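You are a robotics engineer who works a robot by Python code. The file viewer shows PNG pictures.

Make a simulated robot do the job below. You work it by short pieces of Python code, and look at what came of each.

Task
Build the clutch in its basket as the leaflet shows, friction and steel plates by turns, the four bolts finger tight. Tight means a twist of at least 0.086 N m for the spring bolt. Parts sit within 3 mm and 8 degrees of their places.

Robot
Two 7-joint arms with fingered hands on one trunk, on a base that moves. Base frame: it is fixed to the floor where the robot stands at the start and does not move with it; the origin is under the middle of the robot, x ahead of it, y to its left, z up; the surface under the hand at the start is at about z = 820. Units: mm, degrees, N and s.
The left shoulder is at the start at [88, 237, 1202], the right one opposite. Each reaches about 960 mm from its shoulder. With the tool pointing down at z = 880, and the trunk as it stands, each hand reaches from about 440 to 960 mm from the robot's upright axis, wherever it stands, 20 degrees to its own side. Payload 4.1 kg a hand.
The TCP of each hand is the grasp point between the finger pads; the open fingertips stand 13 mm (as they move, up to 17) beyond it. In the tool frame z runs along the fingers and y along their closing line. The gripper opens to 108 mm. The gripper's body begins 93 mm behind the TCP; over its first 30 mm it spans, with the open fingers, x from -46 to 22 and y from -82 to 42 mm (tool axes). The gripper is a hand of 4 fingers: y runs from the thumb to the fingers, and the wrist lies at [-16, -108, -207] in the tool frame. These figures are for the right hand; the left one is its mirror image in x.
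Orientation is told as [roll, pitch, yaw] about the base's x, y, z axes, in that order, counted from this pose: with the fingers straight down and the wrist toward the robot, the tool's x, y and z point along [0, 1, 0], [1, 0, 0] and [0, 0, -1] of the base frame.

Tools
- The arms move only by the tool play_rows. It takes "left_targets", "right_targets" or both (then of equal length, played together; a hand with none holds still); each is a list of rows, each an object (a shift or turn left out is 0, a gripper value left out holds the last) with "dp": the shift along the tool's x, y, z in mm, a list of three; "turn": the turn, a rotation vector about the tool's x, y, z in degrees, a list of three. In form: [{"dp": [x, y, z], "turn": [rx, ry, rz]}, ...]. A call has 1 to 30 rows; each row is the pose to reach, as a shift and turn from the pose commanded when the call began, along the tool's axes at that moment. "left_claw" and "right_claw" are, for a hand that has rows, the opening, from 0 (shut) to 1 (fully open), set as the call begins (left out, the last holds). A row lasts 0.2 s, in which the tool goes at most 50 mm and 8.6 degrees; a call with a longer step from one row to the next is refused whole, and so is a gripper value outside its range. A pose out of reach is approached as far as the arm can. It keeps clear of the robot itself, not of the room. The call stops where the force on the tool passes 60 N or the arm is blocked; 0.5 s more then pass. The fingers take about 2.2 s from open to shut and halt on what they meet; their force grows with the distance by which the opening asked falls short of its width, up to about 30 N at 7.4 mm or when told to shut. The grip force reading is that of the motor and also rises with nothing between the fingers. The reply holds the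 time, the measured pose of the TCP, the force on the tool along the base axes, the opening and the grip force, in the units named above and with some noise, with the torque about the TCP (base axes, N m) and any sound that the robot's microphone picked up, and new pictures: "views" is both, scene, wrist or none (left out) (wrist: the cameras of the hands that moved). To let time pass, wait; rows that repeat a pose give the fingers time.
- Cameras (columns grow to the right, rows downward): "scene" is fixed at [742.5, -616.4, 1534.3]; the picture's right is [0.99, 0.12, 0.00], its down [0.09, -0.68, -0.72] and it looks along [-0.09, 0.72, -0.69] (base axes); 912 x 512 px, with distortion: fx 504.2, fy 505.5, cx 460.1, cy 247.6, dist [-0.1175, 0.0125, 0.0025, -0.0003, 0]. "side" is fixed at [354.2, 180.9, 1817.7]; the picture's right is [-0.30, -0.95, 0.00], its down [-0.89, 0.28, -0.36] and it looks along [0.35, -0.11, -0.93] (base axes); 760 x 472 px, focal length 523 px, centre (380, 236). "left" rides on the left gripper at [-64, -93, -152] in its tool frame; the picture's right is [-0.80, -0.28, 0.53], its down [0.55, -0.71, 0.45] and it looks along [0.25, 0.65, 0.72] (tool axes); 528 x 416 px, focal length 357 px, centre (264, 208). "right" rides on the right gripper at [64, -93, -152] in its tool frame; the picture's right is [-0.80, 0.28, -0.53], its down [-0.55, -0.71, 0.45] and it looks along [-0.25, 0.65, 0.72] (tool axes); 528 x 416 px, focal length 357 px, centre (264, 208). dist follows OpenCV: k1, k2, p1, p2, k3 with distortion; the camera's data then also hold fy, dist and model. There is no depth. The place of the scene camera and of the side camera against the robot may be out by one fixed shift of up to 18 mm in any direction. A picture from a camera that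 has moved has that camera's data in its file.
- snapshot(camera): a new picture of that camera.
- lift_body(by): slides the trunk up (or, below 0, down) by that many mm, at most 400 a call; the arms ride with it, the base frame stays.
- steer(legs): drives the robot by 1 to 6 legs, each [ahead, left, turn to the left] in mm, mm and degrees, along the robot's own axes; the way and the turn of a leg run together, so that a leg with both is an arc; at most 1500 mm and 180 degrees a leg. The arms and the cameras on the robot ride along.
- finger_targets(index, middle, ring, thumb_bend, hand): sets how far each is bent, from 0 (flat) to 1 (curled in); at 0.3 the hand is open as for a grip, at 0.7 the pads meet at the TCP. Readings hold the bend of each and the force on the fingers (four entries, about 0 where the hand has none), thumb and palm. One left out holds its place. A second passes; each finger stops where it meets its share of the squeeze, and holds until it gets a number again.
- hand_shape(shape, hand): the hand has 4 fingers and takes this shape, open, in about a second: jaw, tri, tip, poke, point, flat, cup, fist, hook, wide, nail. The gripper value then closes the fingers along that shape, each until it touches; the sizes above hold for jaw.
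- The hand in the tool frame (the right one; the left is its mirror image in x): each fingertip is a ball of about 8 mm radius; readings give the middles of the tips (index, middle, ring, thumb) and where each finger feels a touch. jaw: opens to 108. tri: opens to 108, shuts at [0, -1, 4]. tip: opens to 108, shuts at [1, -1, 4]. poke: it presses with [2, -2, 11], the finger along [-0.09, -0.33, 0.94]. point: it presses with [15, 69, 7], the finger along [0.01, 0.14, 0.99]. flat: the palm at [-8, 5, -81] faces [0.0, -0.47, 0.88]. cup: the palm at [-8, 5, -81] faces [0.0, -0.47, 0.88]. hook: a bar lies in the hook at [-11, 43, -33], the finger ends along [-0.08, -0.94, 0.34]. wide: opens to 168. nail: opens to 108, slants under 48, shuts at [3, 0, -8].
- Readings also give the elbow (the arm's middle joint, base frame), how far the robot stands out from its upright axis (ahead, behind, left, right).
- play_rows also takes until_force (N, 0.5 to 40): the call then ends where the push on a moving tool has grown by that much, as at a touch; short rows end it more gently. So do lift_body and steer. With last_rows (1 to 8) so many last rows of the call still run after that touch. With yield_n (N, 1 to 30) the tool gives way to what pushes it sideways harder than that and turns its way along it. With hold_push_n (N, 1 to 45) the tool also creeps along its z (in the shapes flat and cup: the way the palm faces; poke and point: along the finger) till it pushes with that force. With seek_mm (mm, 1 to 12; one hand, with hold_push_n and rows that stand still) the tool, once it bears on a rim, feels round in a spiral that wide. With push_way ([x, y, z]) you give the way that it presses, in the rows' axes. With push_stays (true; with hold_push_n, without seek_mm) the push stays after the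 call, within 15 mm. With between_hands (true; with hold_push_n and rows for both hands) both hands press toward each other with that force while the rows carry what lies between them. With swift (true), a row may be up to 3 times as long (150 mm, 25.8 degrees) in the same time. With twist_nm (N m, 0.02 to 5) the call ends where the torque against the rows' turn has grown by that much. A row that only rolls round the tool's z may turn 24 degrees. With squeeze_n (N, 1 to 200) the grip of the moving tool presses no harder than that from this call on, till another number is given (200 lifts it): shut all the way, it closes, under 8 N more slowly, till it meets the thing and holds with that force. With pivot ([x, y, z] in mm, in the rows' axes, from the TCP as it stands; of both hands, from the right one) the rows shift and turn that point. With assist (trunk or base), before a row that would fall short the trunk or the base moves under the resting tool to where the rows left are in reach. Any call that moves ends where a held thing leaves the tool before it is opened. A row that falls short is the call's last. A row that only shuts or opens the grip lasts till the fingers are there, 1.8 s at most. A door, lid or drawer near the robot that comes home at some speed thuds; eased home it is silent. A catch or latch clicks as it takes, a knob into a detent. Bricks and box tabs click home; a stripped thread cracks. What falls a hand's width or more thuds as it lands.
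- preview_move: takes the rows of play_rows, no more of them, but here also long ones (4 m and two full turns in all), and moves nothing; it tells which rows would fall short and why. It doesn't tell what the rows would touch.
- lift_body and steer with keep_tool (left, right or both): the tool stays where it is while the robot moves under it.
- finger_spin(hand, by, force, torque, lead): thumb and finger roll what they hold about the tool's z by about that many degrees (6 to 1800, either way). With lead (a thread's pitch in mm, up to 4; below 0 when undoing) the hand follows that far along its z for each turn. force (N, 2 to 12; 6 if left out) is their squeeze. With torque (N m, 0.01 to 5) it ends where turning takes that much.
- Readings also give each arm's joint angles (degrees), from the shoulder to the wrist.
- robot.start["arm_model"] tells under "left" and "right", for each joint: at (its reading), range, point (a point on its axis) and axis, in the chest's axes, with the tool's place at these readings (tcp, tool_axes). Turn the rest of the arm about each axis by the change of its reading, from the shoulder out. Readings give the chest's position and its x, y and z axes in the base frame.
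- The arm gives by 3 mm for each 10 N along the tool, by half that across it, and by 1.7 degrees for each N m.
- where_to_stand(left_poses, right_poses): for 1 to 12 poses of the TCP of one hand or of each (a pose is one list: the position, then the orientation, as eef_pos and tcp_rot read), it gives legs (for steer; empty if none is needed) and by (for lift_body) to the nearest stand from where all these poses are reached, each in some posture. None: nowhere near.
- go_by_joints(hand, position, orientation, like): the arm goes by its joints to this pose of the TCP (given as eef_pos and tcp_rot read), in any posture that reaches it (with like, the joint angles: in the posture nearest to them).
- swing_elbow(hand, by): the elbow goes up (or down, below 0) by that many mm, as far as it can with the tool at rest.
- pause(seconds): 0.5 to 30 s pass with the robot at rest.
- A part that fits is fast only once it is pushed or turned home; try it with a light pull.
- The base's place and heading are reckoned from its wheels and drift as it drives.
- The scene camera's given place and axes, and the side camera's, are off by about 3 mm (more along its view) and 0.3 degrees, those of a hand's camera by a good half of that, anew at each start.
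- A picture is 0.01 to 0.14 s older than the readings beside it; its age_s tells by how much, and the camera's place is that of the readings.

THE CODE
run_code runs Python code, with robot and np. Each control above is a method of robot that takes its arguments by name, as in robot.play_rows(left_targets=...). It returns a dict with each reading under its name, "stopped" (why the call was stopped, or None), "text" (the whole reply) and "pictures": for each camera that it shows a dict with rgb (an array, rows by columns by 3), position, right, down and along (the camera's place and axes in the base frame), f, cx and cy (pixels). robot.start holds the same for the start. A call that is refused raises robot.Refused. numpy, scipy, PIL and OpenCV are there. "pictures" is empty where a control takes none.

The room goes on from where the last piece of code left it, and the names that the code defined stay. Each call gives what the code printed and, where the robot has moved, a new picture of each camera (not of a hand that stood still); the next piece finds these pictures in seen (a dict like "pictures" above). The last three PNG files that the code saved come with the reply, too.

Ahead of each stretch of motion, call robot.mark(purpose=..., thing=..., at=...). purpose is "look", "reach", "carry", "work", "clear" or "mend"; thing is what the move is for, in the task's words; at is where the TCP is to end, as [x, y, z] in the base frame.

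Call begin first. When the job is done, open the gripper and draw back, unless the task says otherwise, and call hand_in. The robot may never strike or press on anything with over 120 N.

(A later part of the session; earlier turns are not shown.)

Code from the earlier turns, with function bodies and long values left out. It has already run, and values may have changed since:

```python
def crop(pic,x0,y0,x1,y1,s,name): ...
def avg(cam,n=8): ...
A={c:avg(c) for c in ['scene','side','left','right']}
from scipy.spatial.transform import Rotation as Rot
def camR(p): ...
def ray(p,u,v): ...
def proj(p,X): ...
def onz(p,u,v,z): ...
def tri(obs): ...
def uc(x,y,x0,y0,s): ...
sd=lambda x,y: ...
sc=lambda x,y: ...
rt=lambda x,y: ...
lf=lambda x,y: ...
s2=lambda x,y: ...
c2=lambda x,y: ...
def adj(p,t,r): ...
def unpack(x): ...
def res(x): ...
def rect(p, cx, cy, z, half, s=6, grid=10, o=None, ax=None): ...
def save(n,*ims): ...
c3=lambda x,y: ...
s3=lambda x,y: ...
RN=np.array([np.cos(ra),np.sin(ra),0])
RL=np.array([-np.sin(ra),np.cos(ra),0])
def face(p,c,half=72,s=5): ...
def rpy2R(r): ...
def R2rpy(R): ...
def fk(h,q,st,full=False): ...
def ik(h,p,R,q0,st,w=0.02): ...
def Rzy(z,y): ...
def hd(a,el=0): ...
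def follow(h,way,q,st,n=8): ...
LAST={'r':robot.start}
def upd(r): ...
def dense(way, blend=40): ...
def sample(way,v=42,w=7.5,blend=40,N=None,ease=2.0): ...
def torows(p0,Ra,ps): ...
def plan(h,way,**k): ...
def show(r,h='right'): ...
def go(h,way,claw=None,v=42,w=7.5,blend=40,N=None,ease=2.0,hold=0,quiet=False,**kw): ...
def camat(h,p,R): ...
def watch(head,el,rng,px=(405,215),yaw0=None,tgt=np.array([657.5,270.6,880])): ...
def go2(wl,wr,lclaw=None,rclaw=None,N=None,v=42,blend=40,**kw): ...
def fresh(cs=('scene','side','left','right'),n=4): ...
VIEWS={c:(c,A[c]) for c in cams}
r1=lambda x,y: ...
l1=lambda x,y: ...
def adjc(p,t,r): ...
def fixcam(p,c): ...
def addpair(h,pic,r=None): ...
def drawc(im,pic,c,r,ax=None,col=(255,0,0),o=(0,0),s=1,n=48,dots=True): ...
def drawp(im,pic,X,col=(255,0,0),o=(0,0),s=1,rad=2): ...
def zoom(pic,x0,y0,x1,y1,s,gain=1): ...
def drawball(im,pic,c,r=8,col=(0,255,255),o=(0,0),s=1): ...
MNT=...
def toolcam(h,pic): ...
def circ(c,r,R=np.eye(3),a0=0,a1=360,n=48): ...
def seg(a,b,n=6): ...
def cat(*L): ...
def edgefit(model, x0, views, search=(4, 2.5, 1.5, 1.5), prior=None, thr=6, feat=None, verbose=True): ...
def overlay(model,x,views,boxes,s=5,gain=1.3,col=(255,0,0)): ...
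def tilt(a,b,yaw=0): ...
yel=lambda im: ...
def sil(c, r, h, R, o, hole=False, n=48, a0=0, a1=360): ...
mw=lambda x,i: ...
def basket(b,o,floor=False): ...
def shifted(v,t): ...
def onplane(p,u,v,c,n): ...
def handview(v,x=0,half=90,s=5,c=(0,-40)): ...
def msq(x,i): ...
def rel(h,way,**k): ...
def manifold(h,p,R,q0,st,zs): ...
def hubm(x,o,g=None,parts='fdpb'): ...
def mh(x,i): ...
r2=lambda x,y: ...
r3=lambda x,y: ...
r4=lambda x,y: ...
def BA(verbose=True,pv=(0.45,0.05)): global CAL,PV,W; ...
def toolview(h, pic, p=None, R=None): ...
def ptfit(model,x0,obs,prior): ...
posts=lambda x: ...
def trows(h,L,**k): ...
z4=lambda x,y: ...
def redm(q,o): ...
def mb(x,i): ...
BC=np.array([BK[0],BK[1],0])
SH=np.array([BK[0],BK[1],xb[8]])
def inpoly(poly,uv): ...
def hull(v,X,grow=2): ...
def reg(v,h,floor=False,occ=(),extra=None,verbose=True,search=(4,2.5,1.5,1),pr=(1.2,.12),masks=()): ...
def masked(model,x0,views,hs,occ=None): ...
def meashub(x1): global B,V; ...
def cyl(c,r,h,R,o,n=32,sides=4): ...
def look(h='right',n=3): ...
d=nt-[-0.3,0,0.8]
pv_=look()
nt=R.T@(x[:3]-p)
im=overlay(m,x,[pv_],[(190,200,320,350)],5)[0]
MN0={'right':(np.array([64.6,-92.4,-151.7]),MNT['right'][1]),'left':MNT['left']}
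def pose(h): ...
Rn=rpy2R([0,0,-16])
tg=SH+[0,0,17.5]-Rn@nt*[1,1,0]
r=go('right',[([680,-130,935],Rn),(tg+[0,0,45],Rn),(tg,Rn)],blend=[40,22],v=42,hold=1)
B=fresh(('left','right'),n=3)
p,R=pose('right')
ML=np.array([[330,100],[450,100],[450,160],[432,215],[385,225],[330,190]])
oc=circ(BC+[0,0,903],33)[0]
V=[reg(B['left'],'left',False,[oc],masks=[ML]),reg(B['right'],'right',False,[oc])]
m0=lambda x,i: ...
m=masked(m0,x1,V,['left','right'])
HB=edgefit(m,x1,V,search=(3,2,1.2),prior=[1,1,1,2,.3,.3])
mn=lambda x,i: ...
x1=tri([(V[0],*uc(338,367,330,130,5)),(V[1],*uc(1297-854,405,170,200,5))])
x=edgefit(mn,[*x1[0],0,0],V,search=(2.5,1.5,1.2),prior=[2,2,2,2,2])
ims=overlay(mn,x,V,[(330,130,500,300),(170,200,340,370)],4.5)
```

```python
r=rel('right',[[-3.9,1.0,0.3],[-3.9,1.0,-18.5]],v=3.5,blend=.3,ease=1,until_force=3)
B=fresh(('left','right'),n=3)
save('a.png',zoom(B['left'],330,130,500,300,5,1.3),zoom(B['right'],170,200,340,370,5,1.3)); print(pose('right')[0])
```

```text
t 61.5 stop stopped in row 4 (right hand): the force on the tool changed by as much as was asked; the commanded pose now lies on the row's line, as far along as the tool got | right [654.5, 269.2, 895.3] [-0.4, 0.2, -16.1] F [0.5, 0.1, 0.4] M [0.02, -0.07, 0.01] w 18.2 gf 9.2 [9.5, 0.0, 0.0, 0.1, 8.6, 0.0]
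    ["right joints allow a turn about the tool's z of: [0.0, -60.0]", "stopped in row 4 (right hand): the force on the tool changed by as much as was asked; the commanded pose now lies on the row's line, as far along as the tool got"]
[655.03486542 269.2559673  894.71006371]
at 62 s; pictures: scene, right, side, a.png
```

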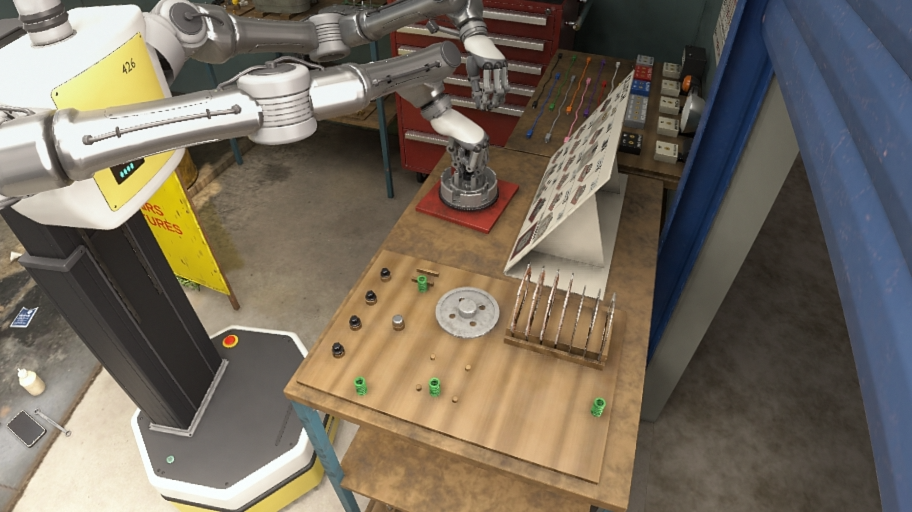

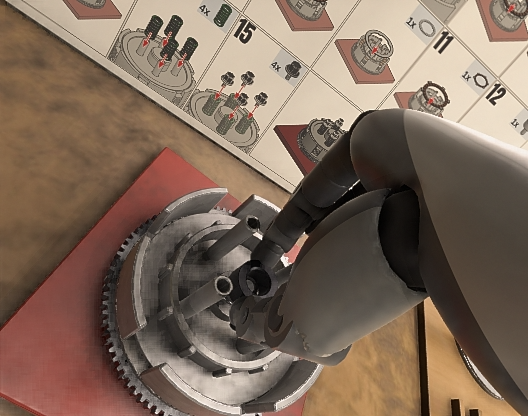

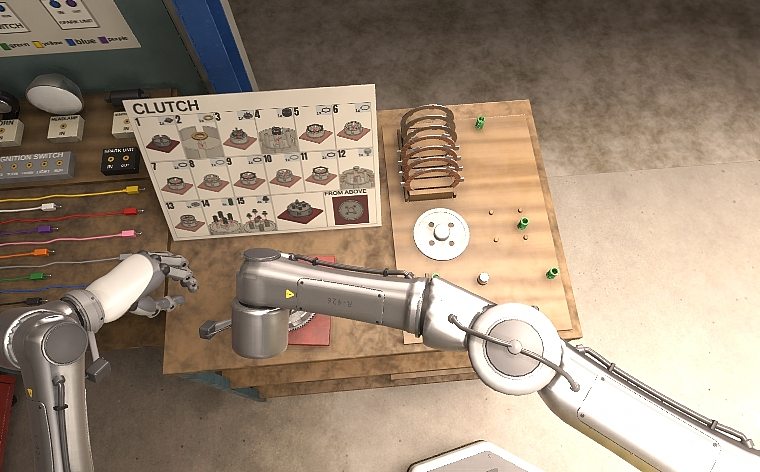

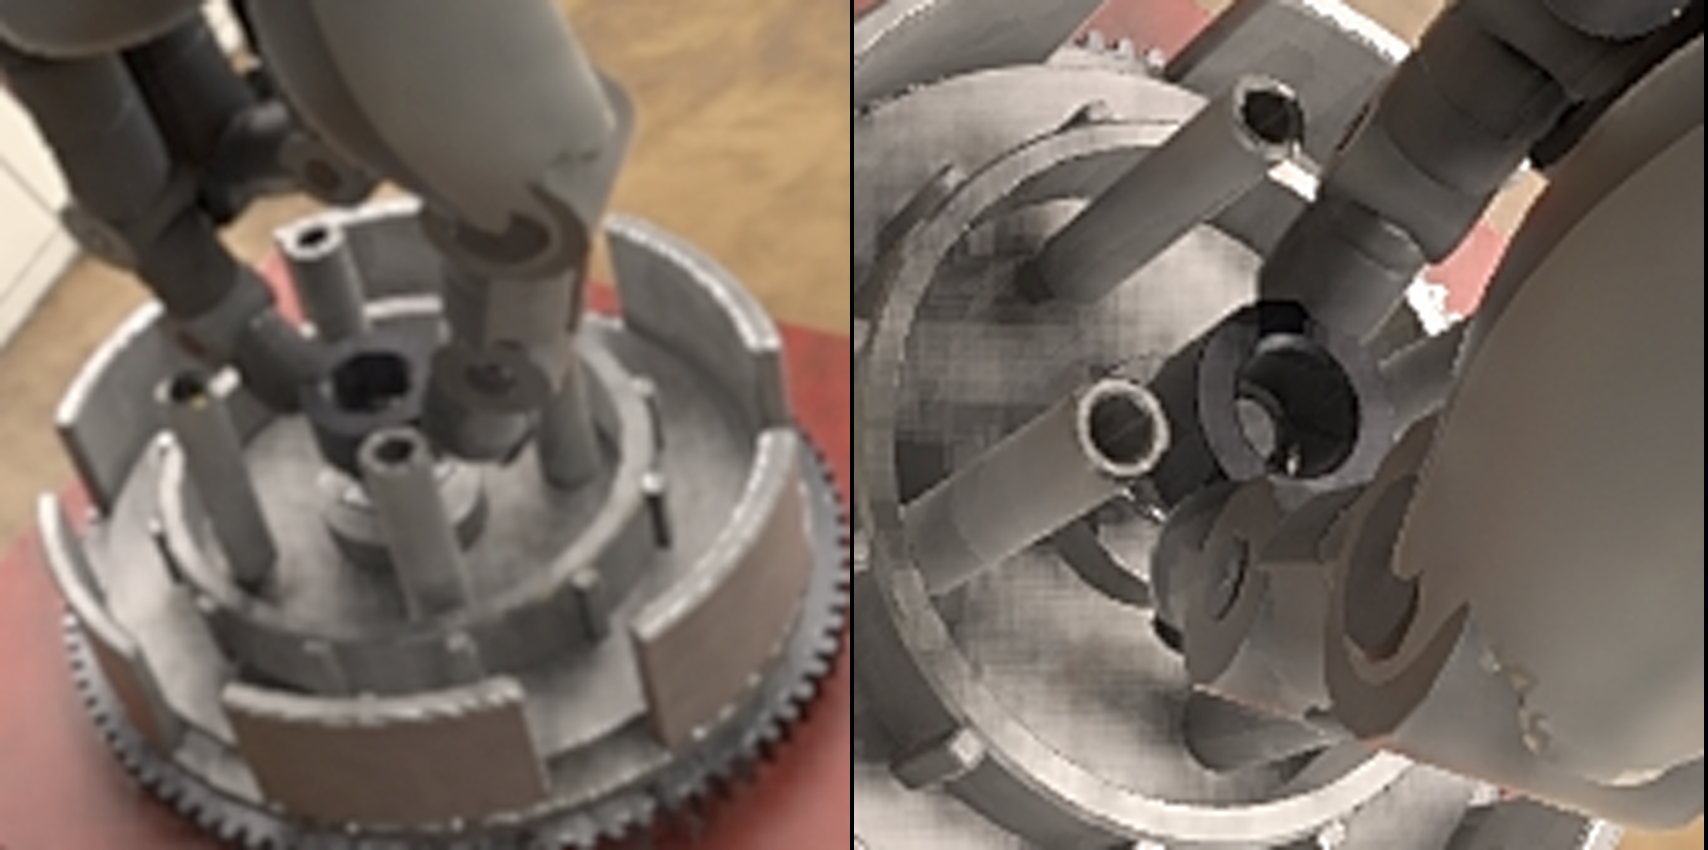

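```python
def regs(B,oc=None,ML=None,hubparts='dp'):
    out=[]
    for h in ('left','right'):
        ex=hubm(HB,B[h]['position'],parts=hubparts) if hubparts else None
        out.append(reg(B[h],h,False,[oc] if oc is not None else [],extra=ex,masks=[ML] if (h=='left' and ML is not None) else []))
    return out
HB[4:]=0
V=regs(B,None,np.array([[330,100],[460,100],[460,160],[445,225],[385,225],[335,185]]))
x1=tri([(V[0],*uc(372,380,330,130,5)),(V[1],*uc(1297-854,405,170,200,5))]); print(x1)
mn=lambda x,i:cat(circ(x[:3],12,tilt(*x[3:5]),n=40),circ(x[:3],7.55,tilt(*x[3:5]),n=24),circ(x[:3]-12*tilt(*x[3:5])[:,2],12,tilt(*x[3:5]),a0=90,a1=200,n=14))
x=edgefit(mn,[*x1[0],0,0],V,search=(2.5,1.5,1.2),prior=[2,2,2,2,2]); print(x[:3]-SH, x[:3]-12*tilt(*x[3:5])[:,2]-SH)
bx=[(375,180,435,240),(215,245,290,320)]
ims=[zoom(V[i],*bx[i],11,1.9) for i in range(2)]
for i in range(2):
    drawp(ims[i],V[i],mn(x,i)[0],(255,0,0),bx[i][:2],11,2); drawp(ims[i],V[i],np.vstack([circ(SH,6.5,n=30)[0],circ(SH,3.7,n=20)[0]]),(0,255,255),bx[i][:2],11,1)
save('a.png',*ims)
```

```text
fit [ 0.79 -0.3  -0.27 -0.14  0.08 -0.01] n [134] med 0.14
fit [-0.12  0.18 -1.32  0.13 -0.06 -0.09] n [121] med 0.13
(array([653.4040175 , 271.12961231, 894.47731947]), [np.float64(0.29301890304584555), np.float64(0.293018903045873)])
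fit [654.66 269.57 892.35  -0.91   1.67] n [49, 50] med 0.21
[-1.00803207  0.56387316 11.79050905] [-1.35735008  0.37341678 -0.20289344]
at 62 s; pictures: a.png
```

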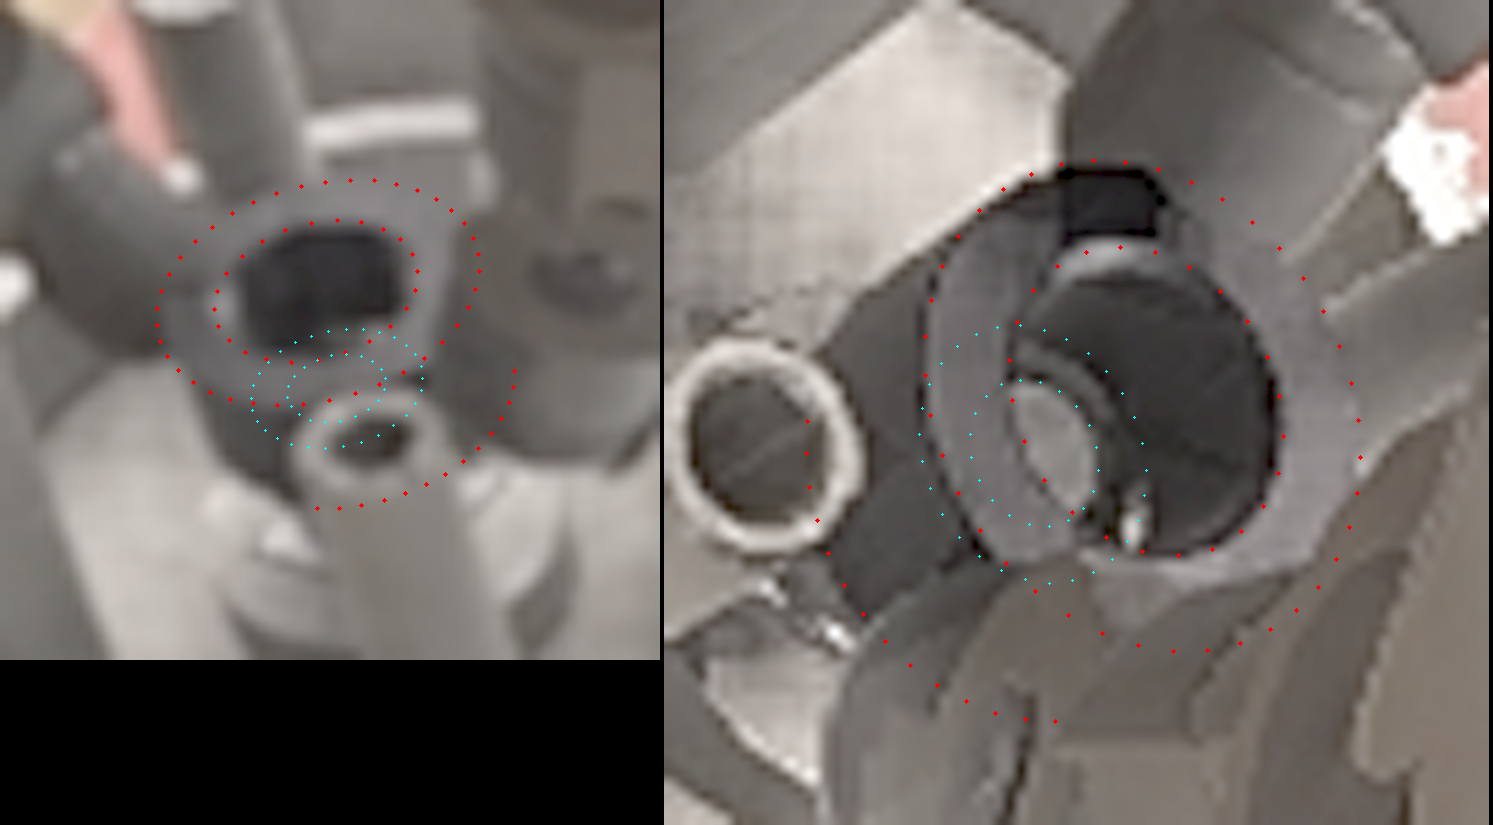

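```python
r=rel('right',[[1.3,-.4,0.6],[1.3,-.4,-17]],v=3,blend=.3,ease=1,until_force=3.5)
B=fresh(('left','right'),n=3)
save('a.png',zoom(B['left'],330,130,500,300,5,1.3),zoom(B['right'],170,200,340,370,5,1.3)); print(pose('right')[0])
```

```text
t 63.7 stop stopped in row 8 (right hand): the force on the tool changed by as much as was asked; the commanded pose now lies on the row's line, as far along as the tool got | right [656.0, 268.5, 880.6] [-0.4, 0.2, -16.3] F [2.5, -2.5, 1.9] M [-0.01, -0.06, -0.01] w 16.9 gf 9.3 [9.6, 0.0, 0.0, 0.1, 7.3, 0.0]
    ["right joints allow a turn about the tool's z of: [0.0, -60.0]", 'heard: snap', "stopped in row 8 (right hand): the force on the tool changed by as much as was asked; the commanded pose now lies on the row's line, as far along as the tool got"]
[655.41427077 268.51500017 881.15629445]
at 64 s; pictures: scene, right, side, a.png
```

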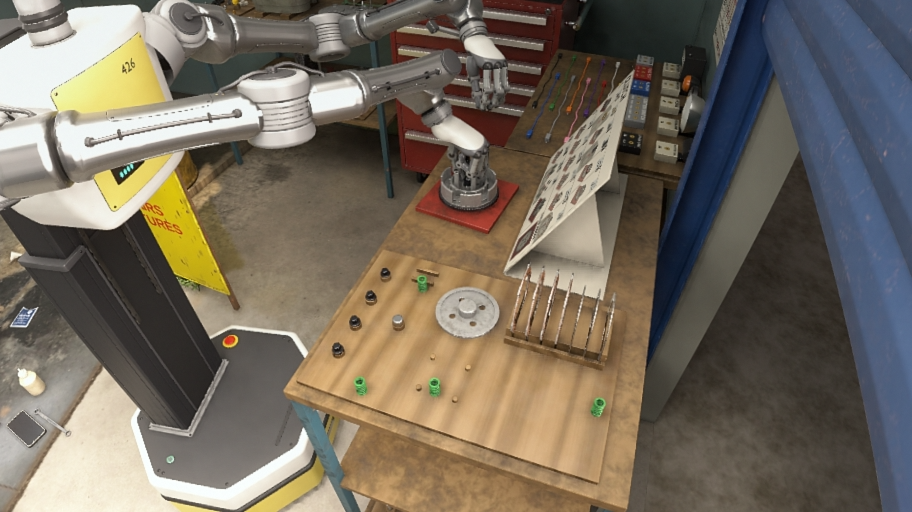

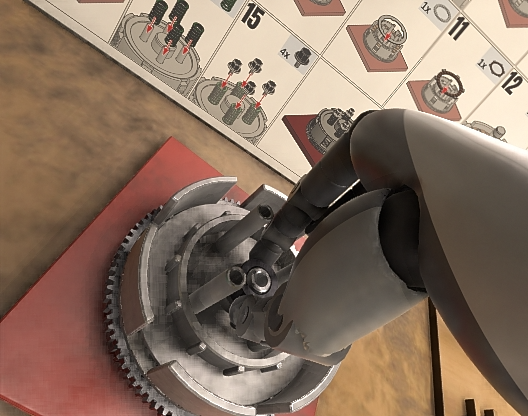

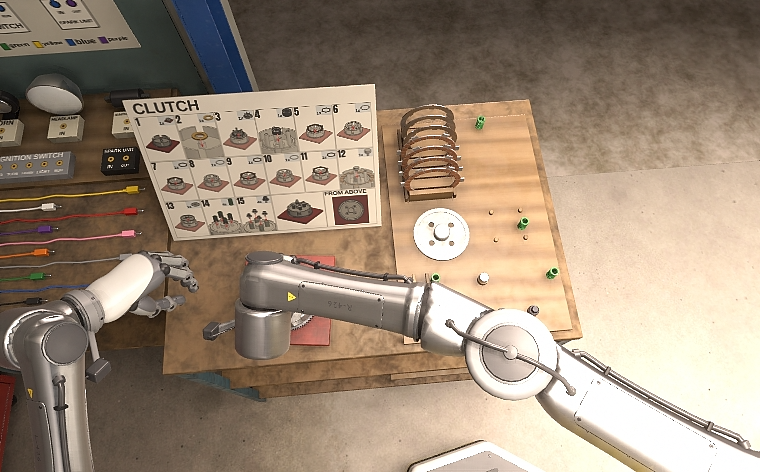

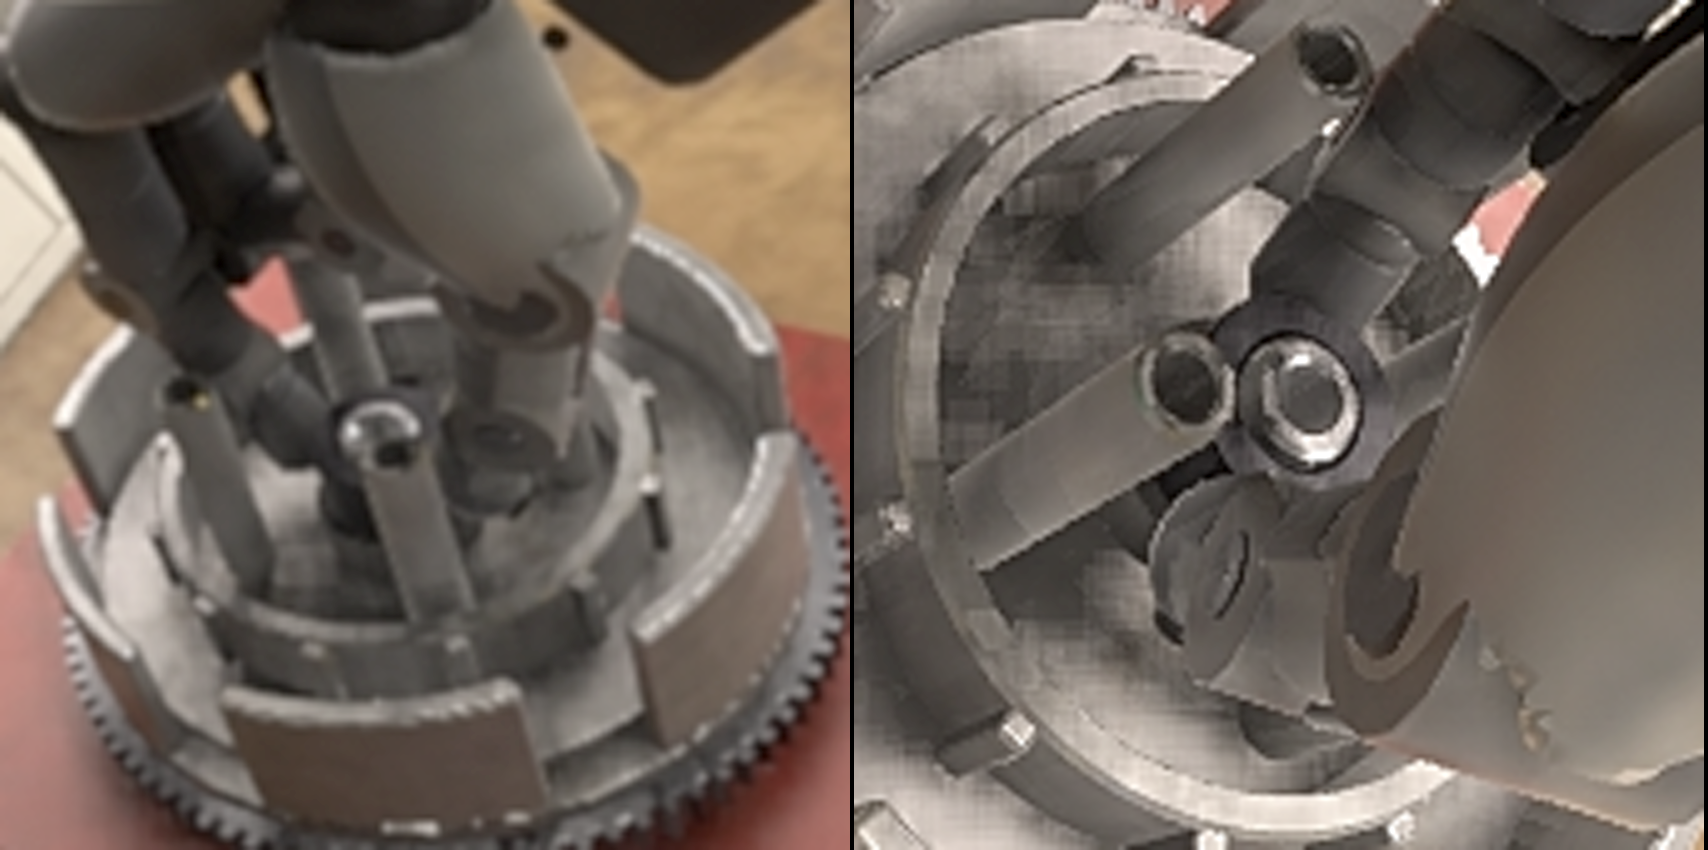

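```python
robot.mark(purpose='work',thing='hub nut',at=[655.7,269,879])
r=trows('right',[[0,0,0]]*3,hold_push_n=6); print(pose('right')[0])
B=fresh(('left','right'),n=3)
V=regs(B,None,np.array([[330,100],[470,100],[470,160],[445,235],[385,230],[335,195]]))
mn=lambda x,i:cat(circ(x[:3],12,n=40),circ(x[:3],7.55,n=24))
x=edgefit(mn,[*SH[:2],878],V[1:],search=(2.5,1.5,1.2),prior=[.4,.4,3]); print(x[:3]-SH)
save('a.png',*overlay(mn,x,V[1:],[(215,235,300,320)],10,1.8))
```

```text
t 64.8 stop None | right [654.9, 268.6, 881.0] [-0.3, 0.1, -16.3] F [3.1, -2.5, 6.8] M [-0.02, -0.03, -0.01] w 16.6 gf 9.5 [10.9, 0.0, 0.1, 0.0, 8.1, 0.1]
    ["right joints allow a turn about the tool's z of: [0.0, -60.0]"]
[654.74824248 268.81877166 880.25128307]
fit [ 0.07  0.51  0.05 -0.02  0.03  0.06] n [119] med 0.16
fit [ 0.62 -0.13 -1.2   0.05 -0.01 -0.09] n [102] med 0.18
fit [657.83 266.67 874.64] n [49] med 0.29
[ 2.16289351 -2.33027838 -5.91680746]
at 65 s; pictures: scene, side, a.png
```

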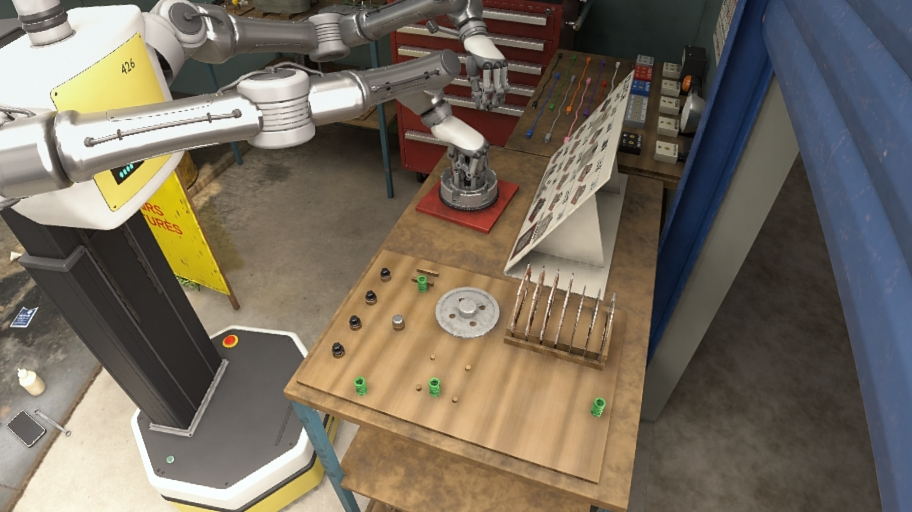

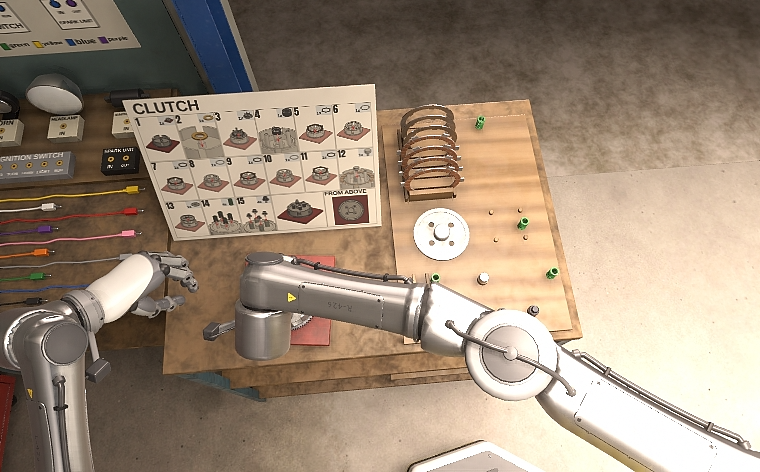

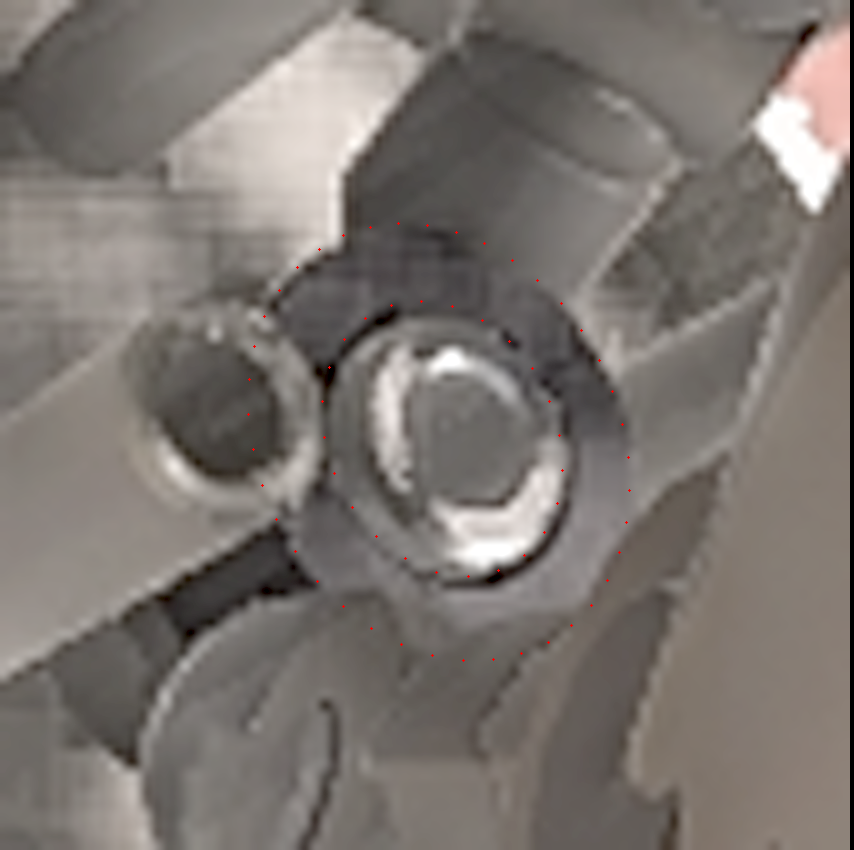

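```python
def ringR(yaw,lean,roll):
    # columns: radial to the reference tab/tooth, tangent, normal (normal points away from the robot)
    n=hd(yaw,lean); l=hd(yaw+90); u=np.cross(n,l); a=np.radians(roll); e=np.cos(a)*u-np.sin(a)*l   # roll>0: to the right
    return np.stack([e,np.cross(n,e),n],1)
FG=dict(ro=55.8,ri=44.8,t=3.0,rt=64,wt=6.5); SG=dict(ro=55.8,ri=44.8,t=1.5,rt=42,wt=5.5)
def platem(c,R,o,kind,g=None,n=6):
    g=g or (FG if kind=='F' else SG); c=np.array(c); o=np.array(o)
    if (o-c)@R[:,2]<0: R=R*[1,-1,-1]
    top=c+R[:,2]*g['t']/2; L=[]
    def low(X,T,out):
        return X-(((o-X)*out).sum(1)>0)[:,None]*g['t']*R[:,2],T
    for k in range(6):
        a=60*k; e=R@hd(a); t=R@hd(a+90)
        if kind=='F':
            L+=[sil(top,g['ro'],g['t'],R,o,n=n,a0=a+14,a1=a+52),sil(top,g['ri'],g['t'],R,o,True,n=n,a0=a,a1=a+60)]
            r0,r1,sg=g['ro']+1,g['rt']-.5,1
        else:
            L+=[sil(top,g['ro'],g['t'],R,o,n=n,a0=a,a1=a+60),sil(top,g['ri'],g['t'],R,o,True,n=n,a0=a+16,a1=a+50)]
            r0,r1,sg=g['rt']+.3,g['ri']-.8,-1
        L.append(low(*seg(top+e*g['rt']-t*g['wt']*.8,top+e*g['rt']+t*g['wt']*.8,3),e*sg))
        for s_ in(1,-1): L.append(low(*seg(top+e*r0+t*s_*g['wt'],top+e*r1+t*s_*g['wt'],3 if kind=='F' else 2),t*s_))
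    return cat(*L)
VR=[fixcam(VIEWS['r2'][1],'right'),fixcam(A['right'],'right'),fixcam(A['side'],'side'),fixcam(avg('scene',4),'scene')]
PL={}
for k in range(7):
    c=np.array([780.5,-67.0,887.5])+RN*24.1*k+(-RL*8-[0,0,3] if k>3 else 0); PL[k]=np.r_[c,-12.6,0,30 if k<4 else 9]
def occl(v,X,k):
    o=np.array(v['position']); bad=X[:,2]<858
    for j in PL:
        if j==k: continue
        c=PL[j][:3]; n=hd(PL[j][3],PL[j][4]); t=((c-o)@n)/((X-o)@n); Y=o+t[:,None]*(X-o); rr=np.linalg.norm(Y-c,axis=1)
        bad|=(t<1)&(t>0)&(rr>42.5)&(rr<58)
    return bad
def fitrack(k,views,hs,search=(3,2,1.2,1),prior=(3,3,3,1,2,5)):
    kind='F' if k<4 else 'S'; m0=lambda x,i:platem(x[:3],ringR(*x[3:6]),views[i]['position'],kind)
    m=masked(m0,PL[k],views,hs,lambda i,X,u:occl(views[i],X,k)); return edgefit(m,PL[k],views,search=search,prior=prior),m
MM={}
for it in range(2):
  for k in range(7): PL[k],MM[k]=fitrack(k,VR,['right','right','side','scene'])
im=zoom(VR[0],30,0,310,220,5); im2=zoom(VR[1],0,70,185,225,6)
for k in range(7):
    col=[(255,0,0),(0,255,255),(0,0,255)][k%3]; drawp(im,VR[0],MM[k](PL[k],0)[0],col,(30,0),5,2); drawp(im2,VR[1],MM[k](PL[k],1)[0],col,(0,70),6,2)
save('a.png',im); save('b.png',im2)
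def gripframe(k,rg):
    Rr=ringR(*PL[k][3:6]); return PL[k][:3]+Rr[:,0]*(rg+3.7),Rzy(-Rr[:,0],Rr[:,2])
Rp=Rzy(hd(70.6,-10),[0,0,-1]); pp_=BC-hd(70.6)*63+[0,0,876]
poses=[list(p)+list(R2rpy(R)) for p,R in [gripframe(6,52),(gripframe(6,52)[0]+[0,0,125],gripframe(6,52)[1]),gripframe(0,59),(pp_,Rp),(np.array([904.6,-227.3,855]),rpy2R([0,0,-15])),(np.array([490,-171,850]),rpy2R([0,0,0])),(np.array([530,5,850]),rpy2R([0,0,10])),(SH+[0,28,30],rpy2R([0,0,-15]))]]
for q in poses: print(np.round(q),robot.where_to_stand(right_poses=[q])['text'])
print(robot.where_to_stand(right_poses=poses)['text'])
```

```text
fit [780.53 -67.13 886.64 -13.09   0.09  29.89] n [77, 46, 75, 73] med 0.27
fit [803.79 -72.64 886.79 -12.9    0.24  29.99] n [74, 52, 77, 79] med 0.3
fit [827.35 -78.06 886.59 -13.15   0.26  29.66] n [70, 55, 60, 75] med 0.27
fit [850.77 -83.3  886.28 -13.08   0.06  29.47] n [63, 61, 70, 78] med 0.26
fit [872.64 -95.08 884.1  -12.73   0.64   8.8 ] n [52, 54, 62, 75] med 0.25
fit [ 895.62 -100.47  883.9   -12.89    0.35    7.05] n [49, 38, 58, 66] med 0.25
fit [ 919.04 -105.84  883.77  -12.97   -0.1    10.11] n [42, 32, 62, 65] med 0.24
fit [780.6  -67.09 886.58 -13.1    0.15  29.93] n [75, 46, 74, 71] med 0.27
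fit [803.8  -72.64 886.79 -12.9    0.24  29.97] n [73, 52, 76, 79] med 0.28
fit [827.27 -77.97 886.63 -13.05   0.16  29.79] n [70, 56, 60, 74] med 0.28
fit [850.69 -83.24 886.37 -12.98   0.01  29.58] n [63, 59, 68, 76] med 0.25
fit [872.64 -95.08 884.1  -12.73   0.64   8.8 ] n [52, 54, 60, 74] med 0.25
fit [ 895.6  -100.49  884.    -13.      0.4     6.97] n [47, 39, 57, 70] med 0.25
fit [ 918.99 -105.83  883.77  -12.96   -0.17   10.07] n [41, 31, 58, 67] med 0.23
[ 917. -115.  939.   10.    0.  -13.] legs: [[150.0, 0.0, 0.0]]
by: 0.0
[ 917. -115. 1064.   10.    0.  -13.] legs: [[150.0, 0.0, 0.0]]
by: 0.0
[773. -98. 941.  30.  -0. -13.] legs: []
by: 0.0
[ 635.  210.  876.    0.   80. -109.] legs: []
by: 0.0
[ 905. -227.  855.    0.    0.  -15.] legs: [[150.0, 0.0, 0.0]]
by: 0.0
[ 490. -171.  850.    0.    0.    0.] legs: []
by: 0.0
[530.   5. 850.   0.   0.  10.] legs: []
by: 0.0
[656. 297. 911.   0.   0. -15.] legs: [[75.0, 150.0, 0.0]]
by: 0.0
legs: [[150.0, 75.0, 0.0], [0.0, 0.0, 15.0]]
by: 100.0
at 65 s; pictures: scene, side, a.png, b.png
```

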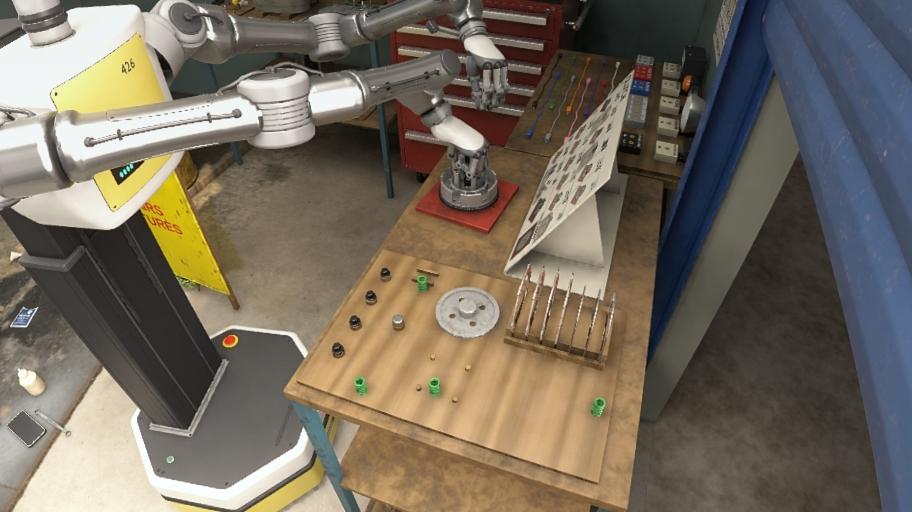

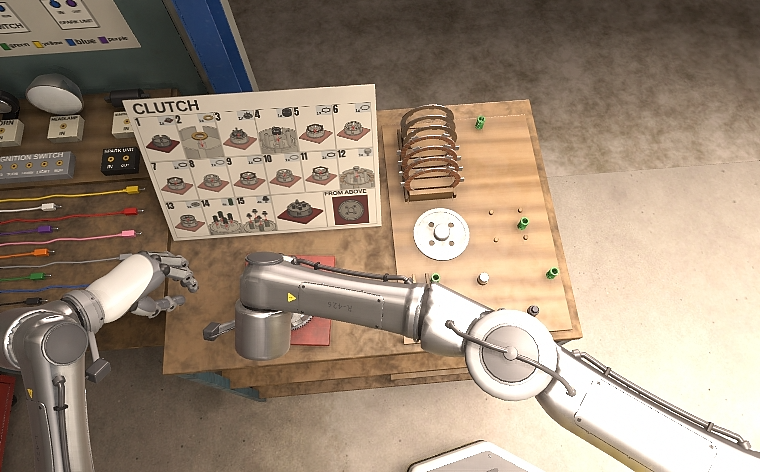

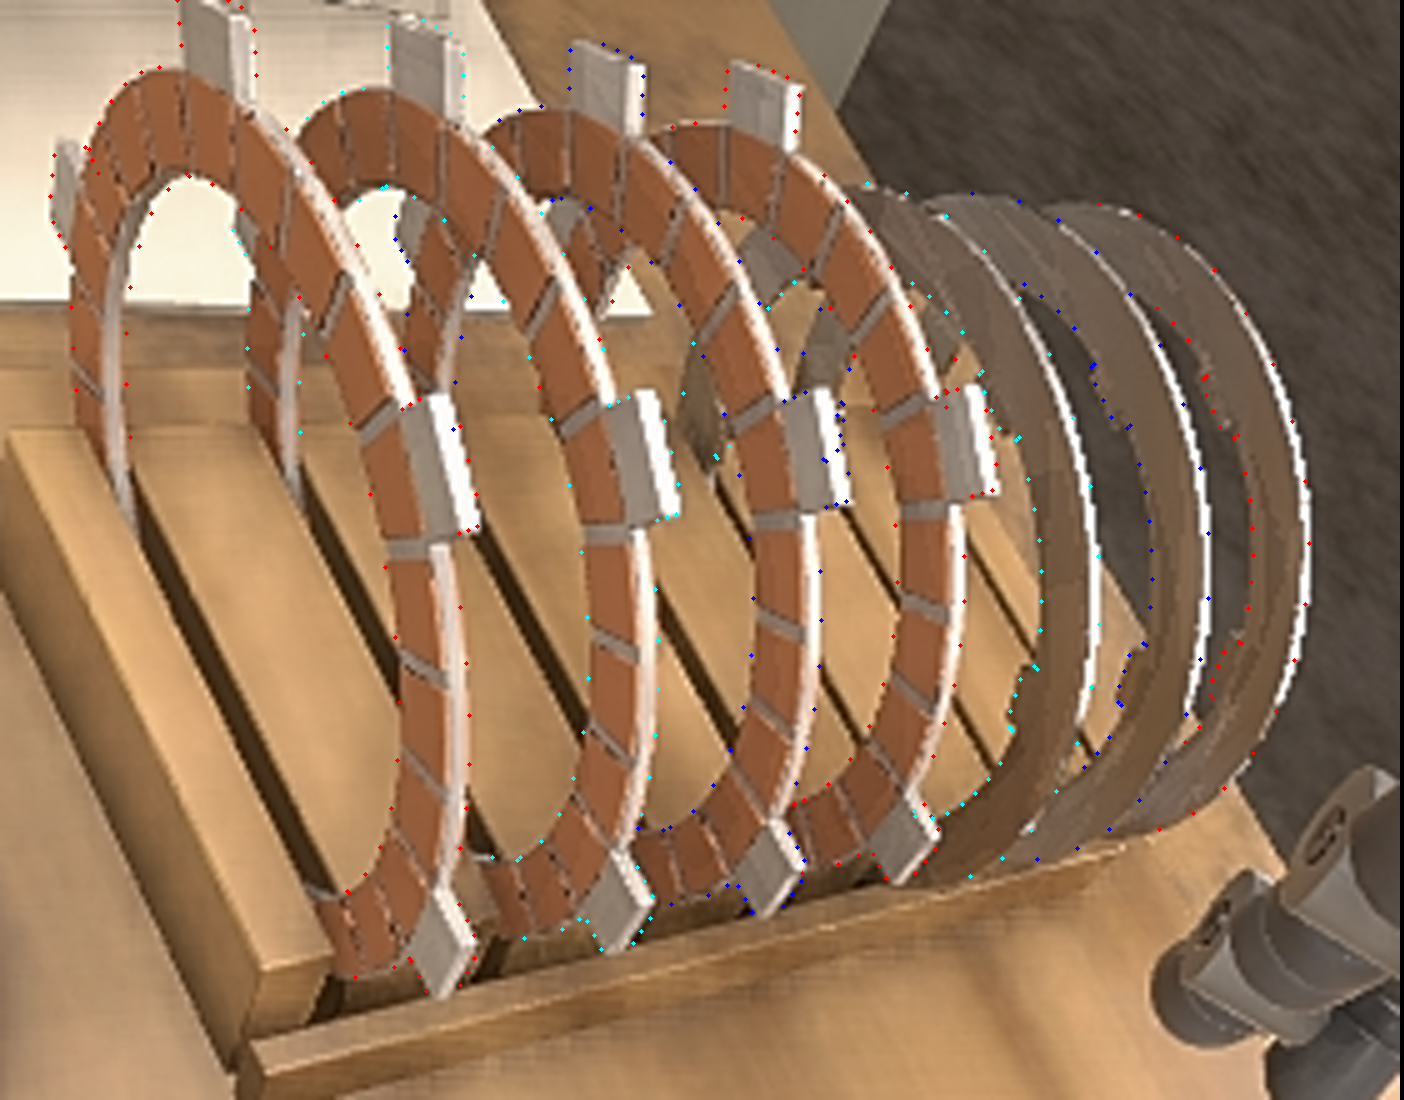

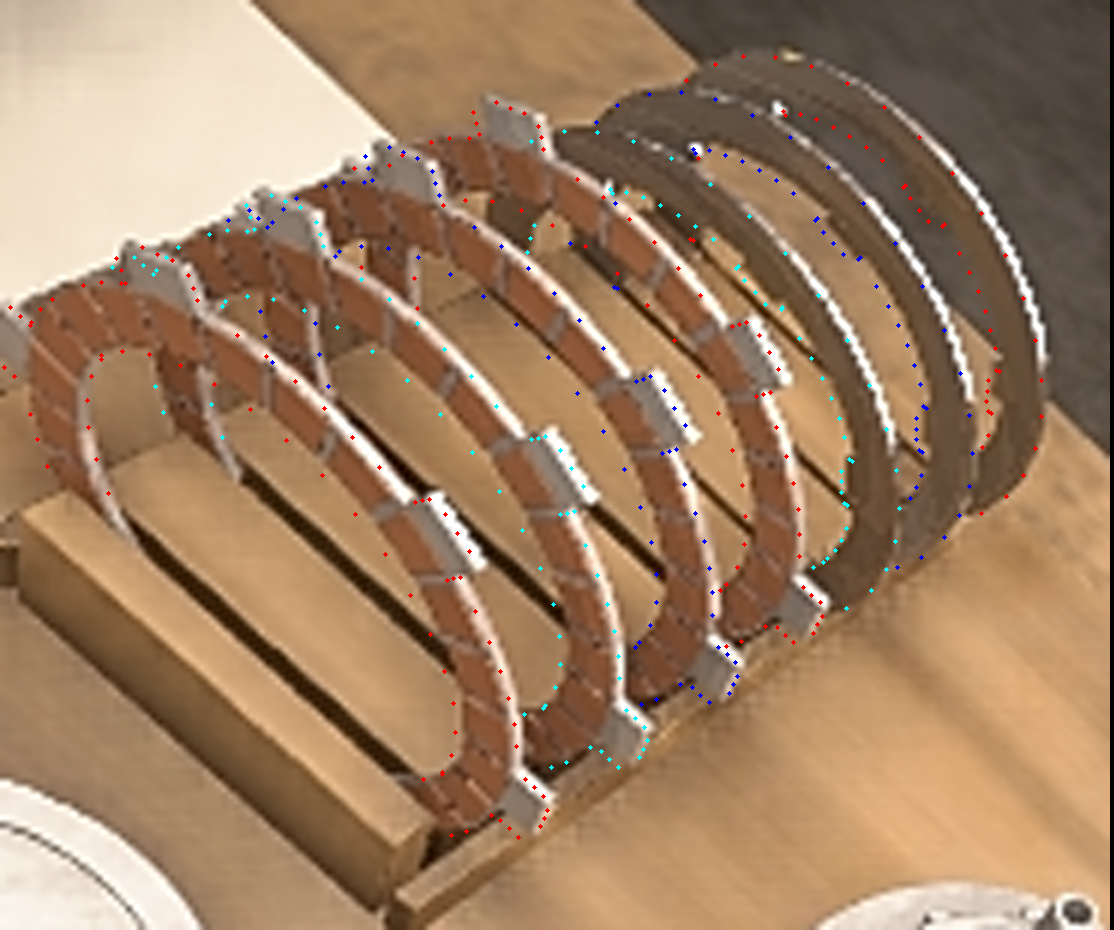

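```python
sdv=fixcam(A['side'],'side'); scv=fixcam(A['scene'],'scene')
for uv in [(582,337),(164,374)]: print('table',onz(sdv,*uv,820).round())
for z in (150,250,350):
    print(z,'base',[onz(sdv,*uv,z).round()[:2].tolist() for uv in [(480,441),(410,465),(545,470)]],[onz(scv,*uv,z).round()[:2].tolist() for uv in [(298,333),(232,326),(290,465),(215,497)]])
def moved(st,dx,dy,dh=0,dz=0):
    Rz=Rot.from_euler('z',dh,degrees=True).as_matrix(); return {'chest position':Rz@np.array(st['chest position'])+[dx,dy,dz],'chest axes':(Rz@np.array(st['chest axes']).T).T}
qn=np.array([73,29,-53,66,-139,80,-122.])
tests={'S3':gripframe(6,52),'S3up':(gripframe(6,52)[0]+[0,0,125],gripframe(6,52)[1]),'F1':gripframe(0,59),'place':(pp_,Rp),'sprA':(np.array([904.6,-227.3,855]),rpy2R([0,0,-15])),'b4':(np.array([490,-171,850]),rpy2R([0,0,0])),'b1':(np.array([530,5,850]),rpy2R([0,0,10])),'post':(SH+[0,28,30],rpy2R([0,0,-15])),'post25':(SH+[0,28,30],rpy2R([0,0,25]))}
for mv in [(0,0,0),(100,70,0),(110,100,0),(120,90,-10)]:
    st=moved(LAST['r'],*mv); print(mv)
    for k,(p,R) in tests.items():
        q,e=ik('right',p,R,qn if k!='place' else np.array([43,1,-29,72,-136,68,-30.]),st); print('  ',k,q.round(),round(e,1),fk('right',q,st,True)[2][3].round())
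crop(A['scene'],120,300,400,512,4,'a.png')
```

```text
table [ 415. -245.  820.]
table [587. 520. 820.]
150 base [[264.0, -107.0], [266.0, 111.0], [134.0, -258.0]] [[74.0, 328.0], [-171.0, 325.0], [205.0, -116.0], [28.0, -236.0]]
250 base [[270.0, -90.0], [271.0, 115.0], [147.0, -232.0]] [[122.0, 259.0], [-104.0, 256.0], [244.0, -152.0], [81.0, -264.0]]
350 base [[276.0, -73.0], [277.0, 119.0], [161.0, -206.0]] [[171.0, 190.0], [-37.0, 187.0], [283.0, -189.0], [133.0, -292.0]]
(0, 0, 0)
   S3 [  81.   14.   -3.    8. -163.   49. -159.] 1.1 [ 474. -215. 1185.]
   S3up [  91.   19.  -33.    8. -133.   59. -158.] 0.2 [ 474. -213. 1252.]
   F1 [  55.   40.  -40.   78. -131.   58. -117.] 0.0 [ 398. -412. 1072.]
   place [  42.    2.  -29.   75. -134.   69.  -31.] 0.0 [ 349. -204.  930.]
   sprA [  75.   18.  -10.    7. -163.   45. -162.] 3.3 [ 468. -253. 1148.]
   b4 [  46.   58.  -57.  129. -146.   84. -104.] 0.0 [ 319. -514. 1087.]
   b1 [  58.   33.  -63.  113. -148.   87. -108.] 0.0 [ 415. -364. 1058.]
   post [  93.  -22.  -50.   17. -151.   76. -106.] 0.4 [ 372.   30. 1178.]
   post25 [  81.   -7.  -54.   43. -140.   64. -140.] 0.0 [ 429.  -68. 1133.]
(100, 70, 0)
   S3 [  64.   40.  -45.   63. -131.   65. -133.] 0.0 [ 524. -328. 1123.]
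   S3up [  73.   43.  -41.   64. -126.   76. -135.] 0.0 [ 536. -327. 1184.]
   F1 [  44.   54.  -36.  101. -129.   60. -111.] 0.0 [ 422. -435. 1070.]
   place [  28.   11.  -31.  101. -135.   76.  -23.] 0.0 [ 384. -209.  881.]
   sprA [  59.   45.  -50.   60. -134.   60. -137.] 0.0 [ 499. -362. 1104.]
   b4 [   4.   53.  -14.  143. -148.   90. -132.] 5.2 [ 222. -468.  969.]
   b1 [  51.   43.  -63.  134. -151.   95. -101.] 0.0 [ 472. -361. 1045.]
   post [  77.   -4.  -61.   72. -150.  103.  -89.] 0.0 [ 535.  -25. 1112.]
   post25 [  74.    7.  -62.   82. -141.   80. -121.] 0.0 [ 553.  -97. 1106.]
(110, 100, 0)
   S3 [  62.   44.  -44.   66. -129.   65. -134.] 0.0 [ 521. -322. 1121.]
   S3up [  71.   47.  -40.   67. -125.   76. -136.] 0.0 [ 533. -322. 1181.]
   F1 [  41.   58.  -34.  102. -126.   58. -113.] 0.0 [ 410. -425. 1078.]
   place [  26.   15.  -30.  105. -133.   77.  -23.] 0.0 [ 380. -204.  877.]
   sprA [  57.   48.  -49.   62. -132.   59. -139.] 0.0 [ 495. -353. 1104.]
   b4 [  -5.   52.   -4.  143. -146.   86. -140.] 3.9 [ 181. -438.  964.]
   b1 [  48.   48.  -62.  138. -151.   93. -102.] 0.0 [ 462. -363. 1051.]
   post [  75.    1.  -61.   80. -149.  106.  -87.] 0.0 [ 552.  -25. 1103.]
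   post25 [  73.   11.  -62.   89. -141.   82. -120.] 0.0 [ 566.  -97. 1102.]
(120, 90, -10)
   S3 [  69.   29.  -46.   56. -131.   64. -138.] 0.0 [ 510. -305. 1123.]
   S3up [  78.   32.  -43.   57. -127.   74. -140.] 0.0 [ 521. -306. 1187.]
   F1 [  50.   45.  -40.   96. -128.   60. -117.] 0.0 [ 404. -415. 1058.]
   place [  31.    7.  -37.   98. -134.   76.  -26.] 0.0 [ 369. -200.  886.]
   sprA [  64.   33.  -51.   52. -134.   59. -143.] 0.0 [ 487. -336. 1100.]
   b4 [  41.   68.  -59.  142. -148.   78. -106.] 0.0 [ 291. -505. 1110.]
   b1 [  54.   37.  -66.  132. -150.   92. -106.] 0.0 [ 440. -364. 1041.]
   post [  79.  -12.  -62.   70. -150.  101.  -91.] 0.0 [ 516.  -24. 1114.]
   post25 [  76.   -1.  -63.   80. -141.   78. -124.] 0.0 [ 533.  -96. 1106.]
at 65 s; pictures: a.png
```

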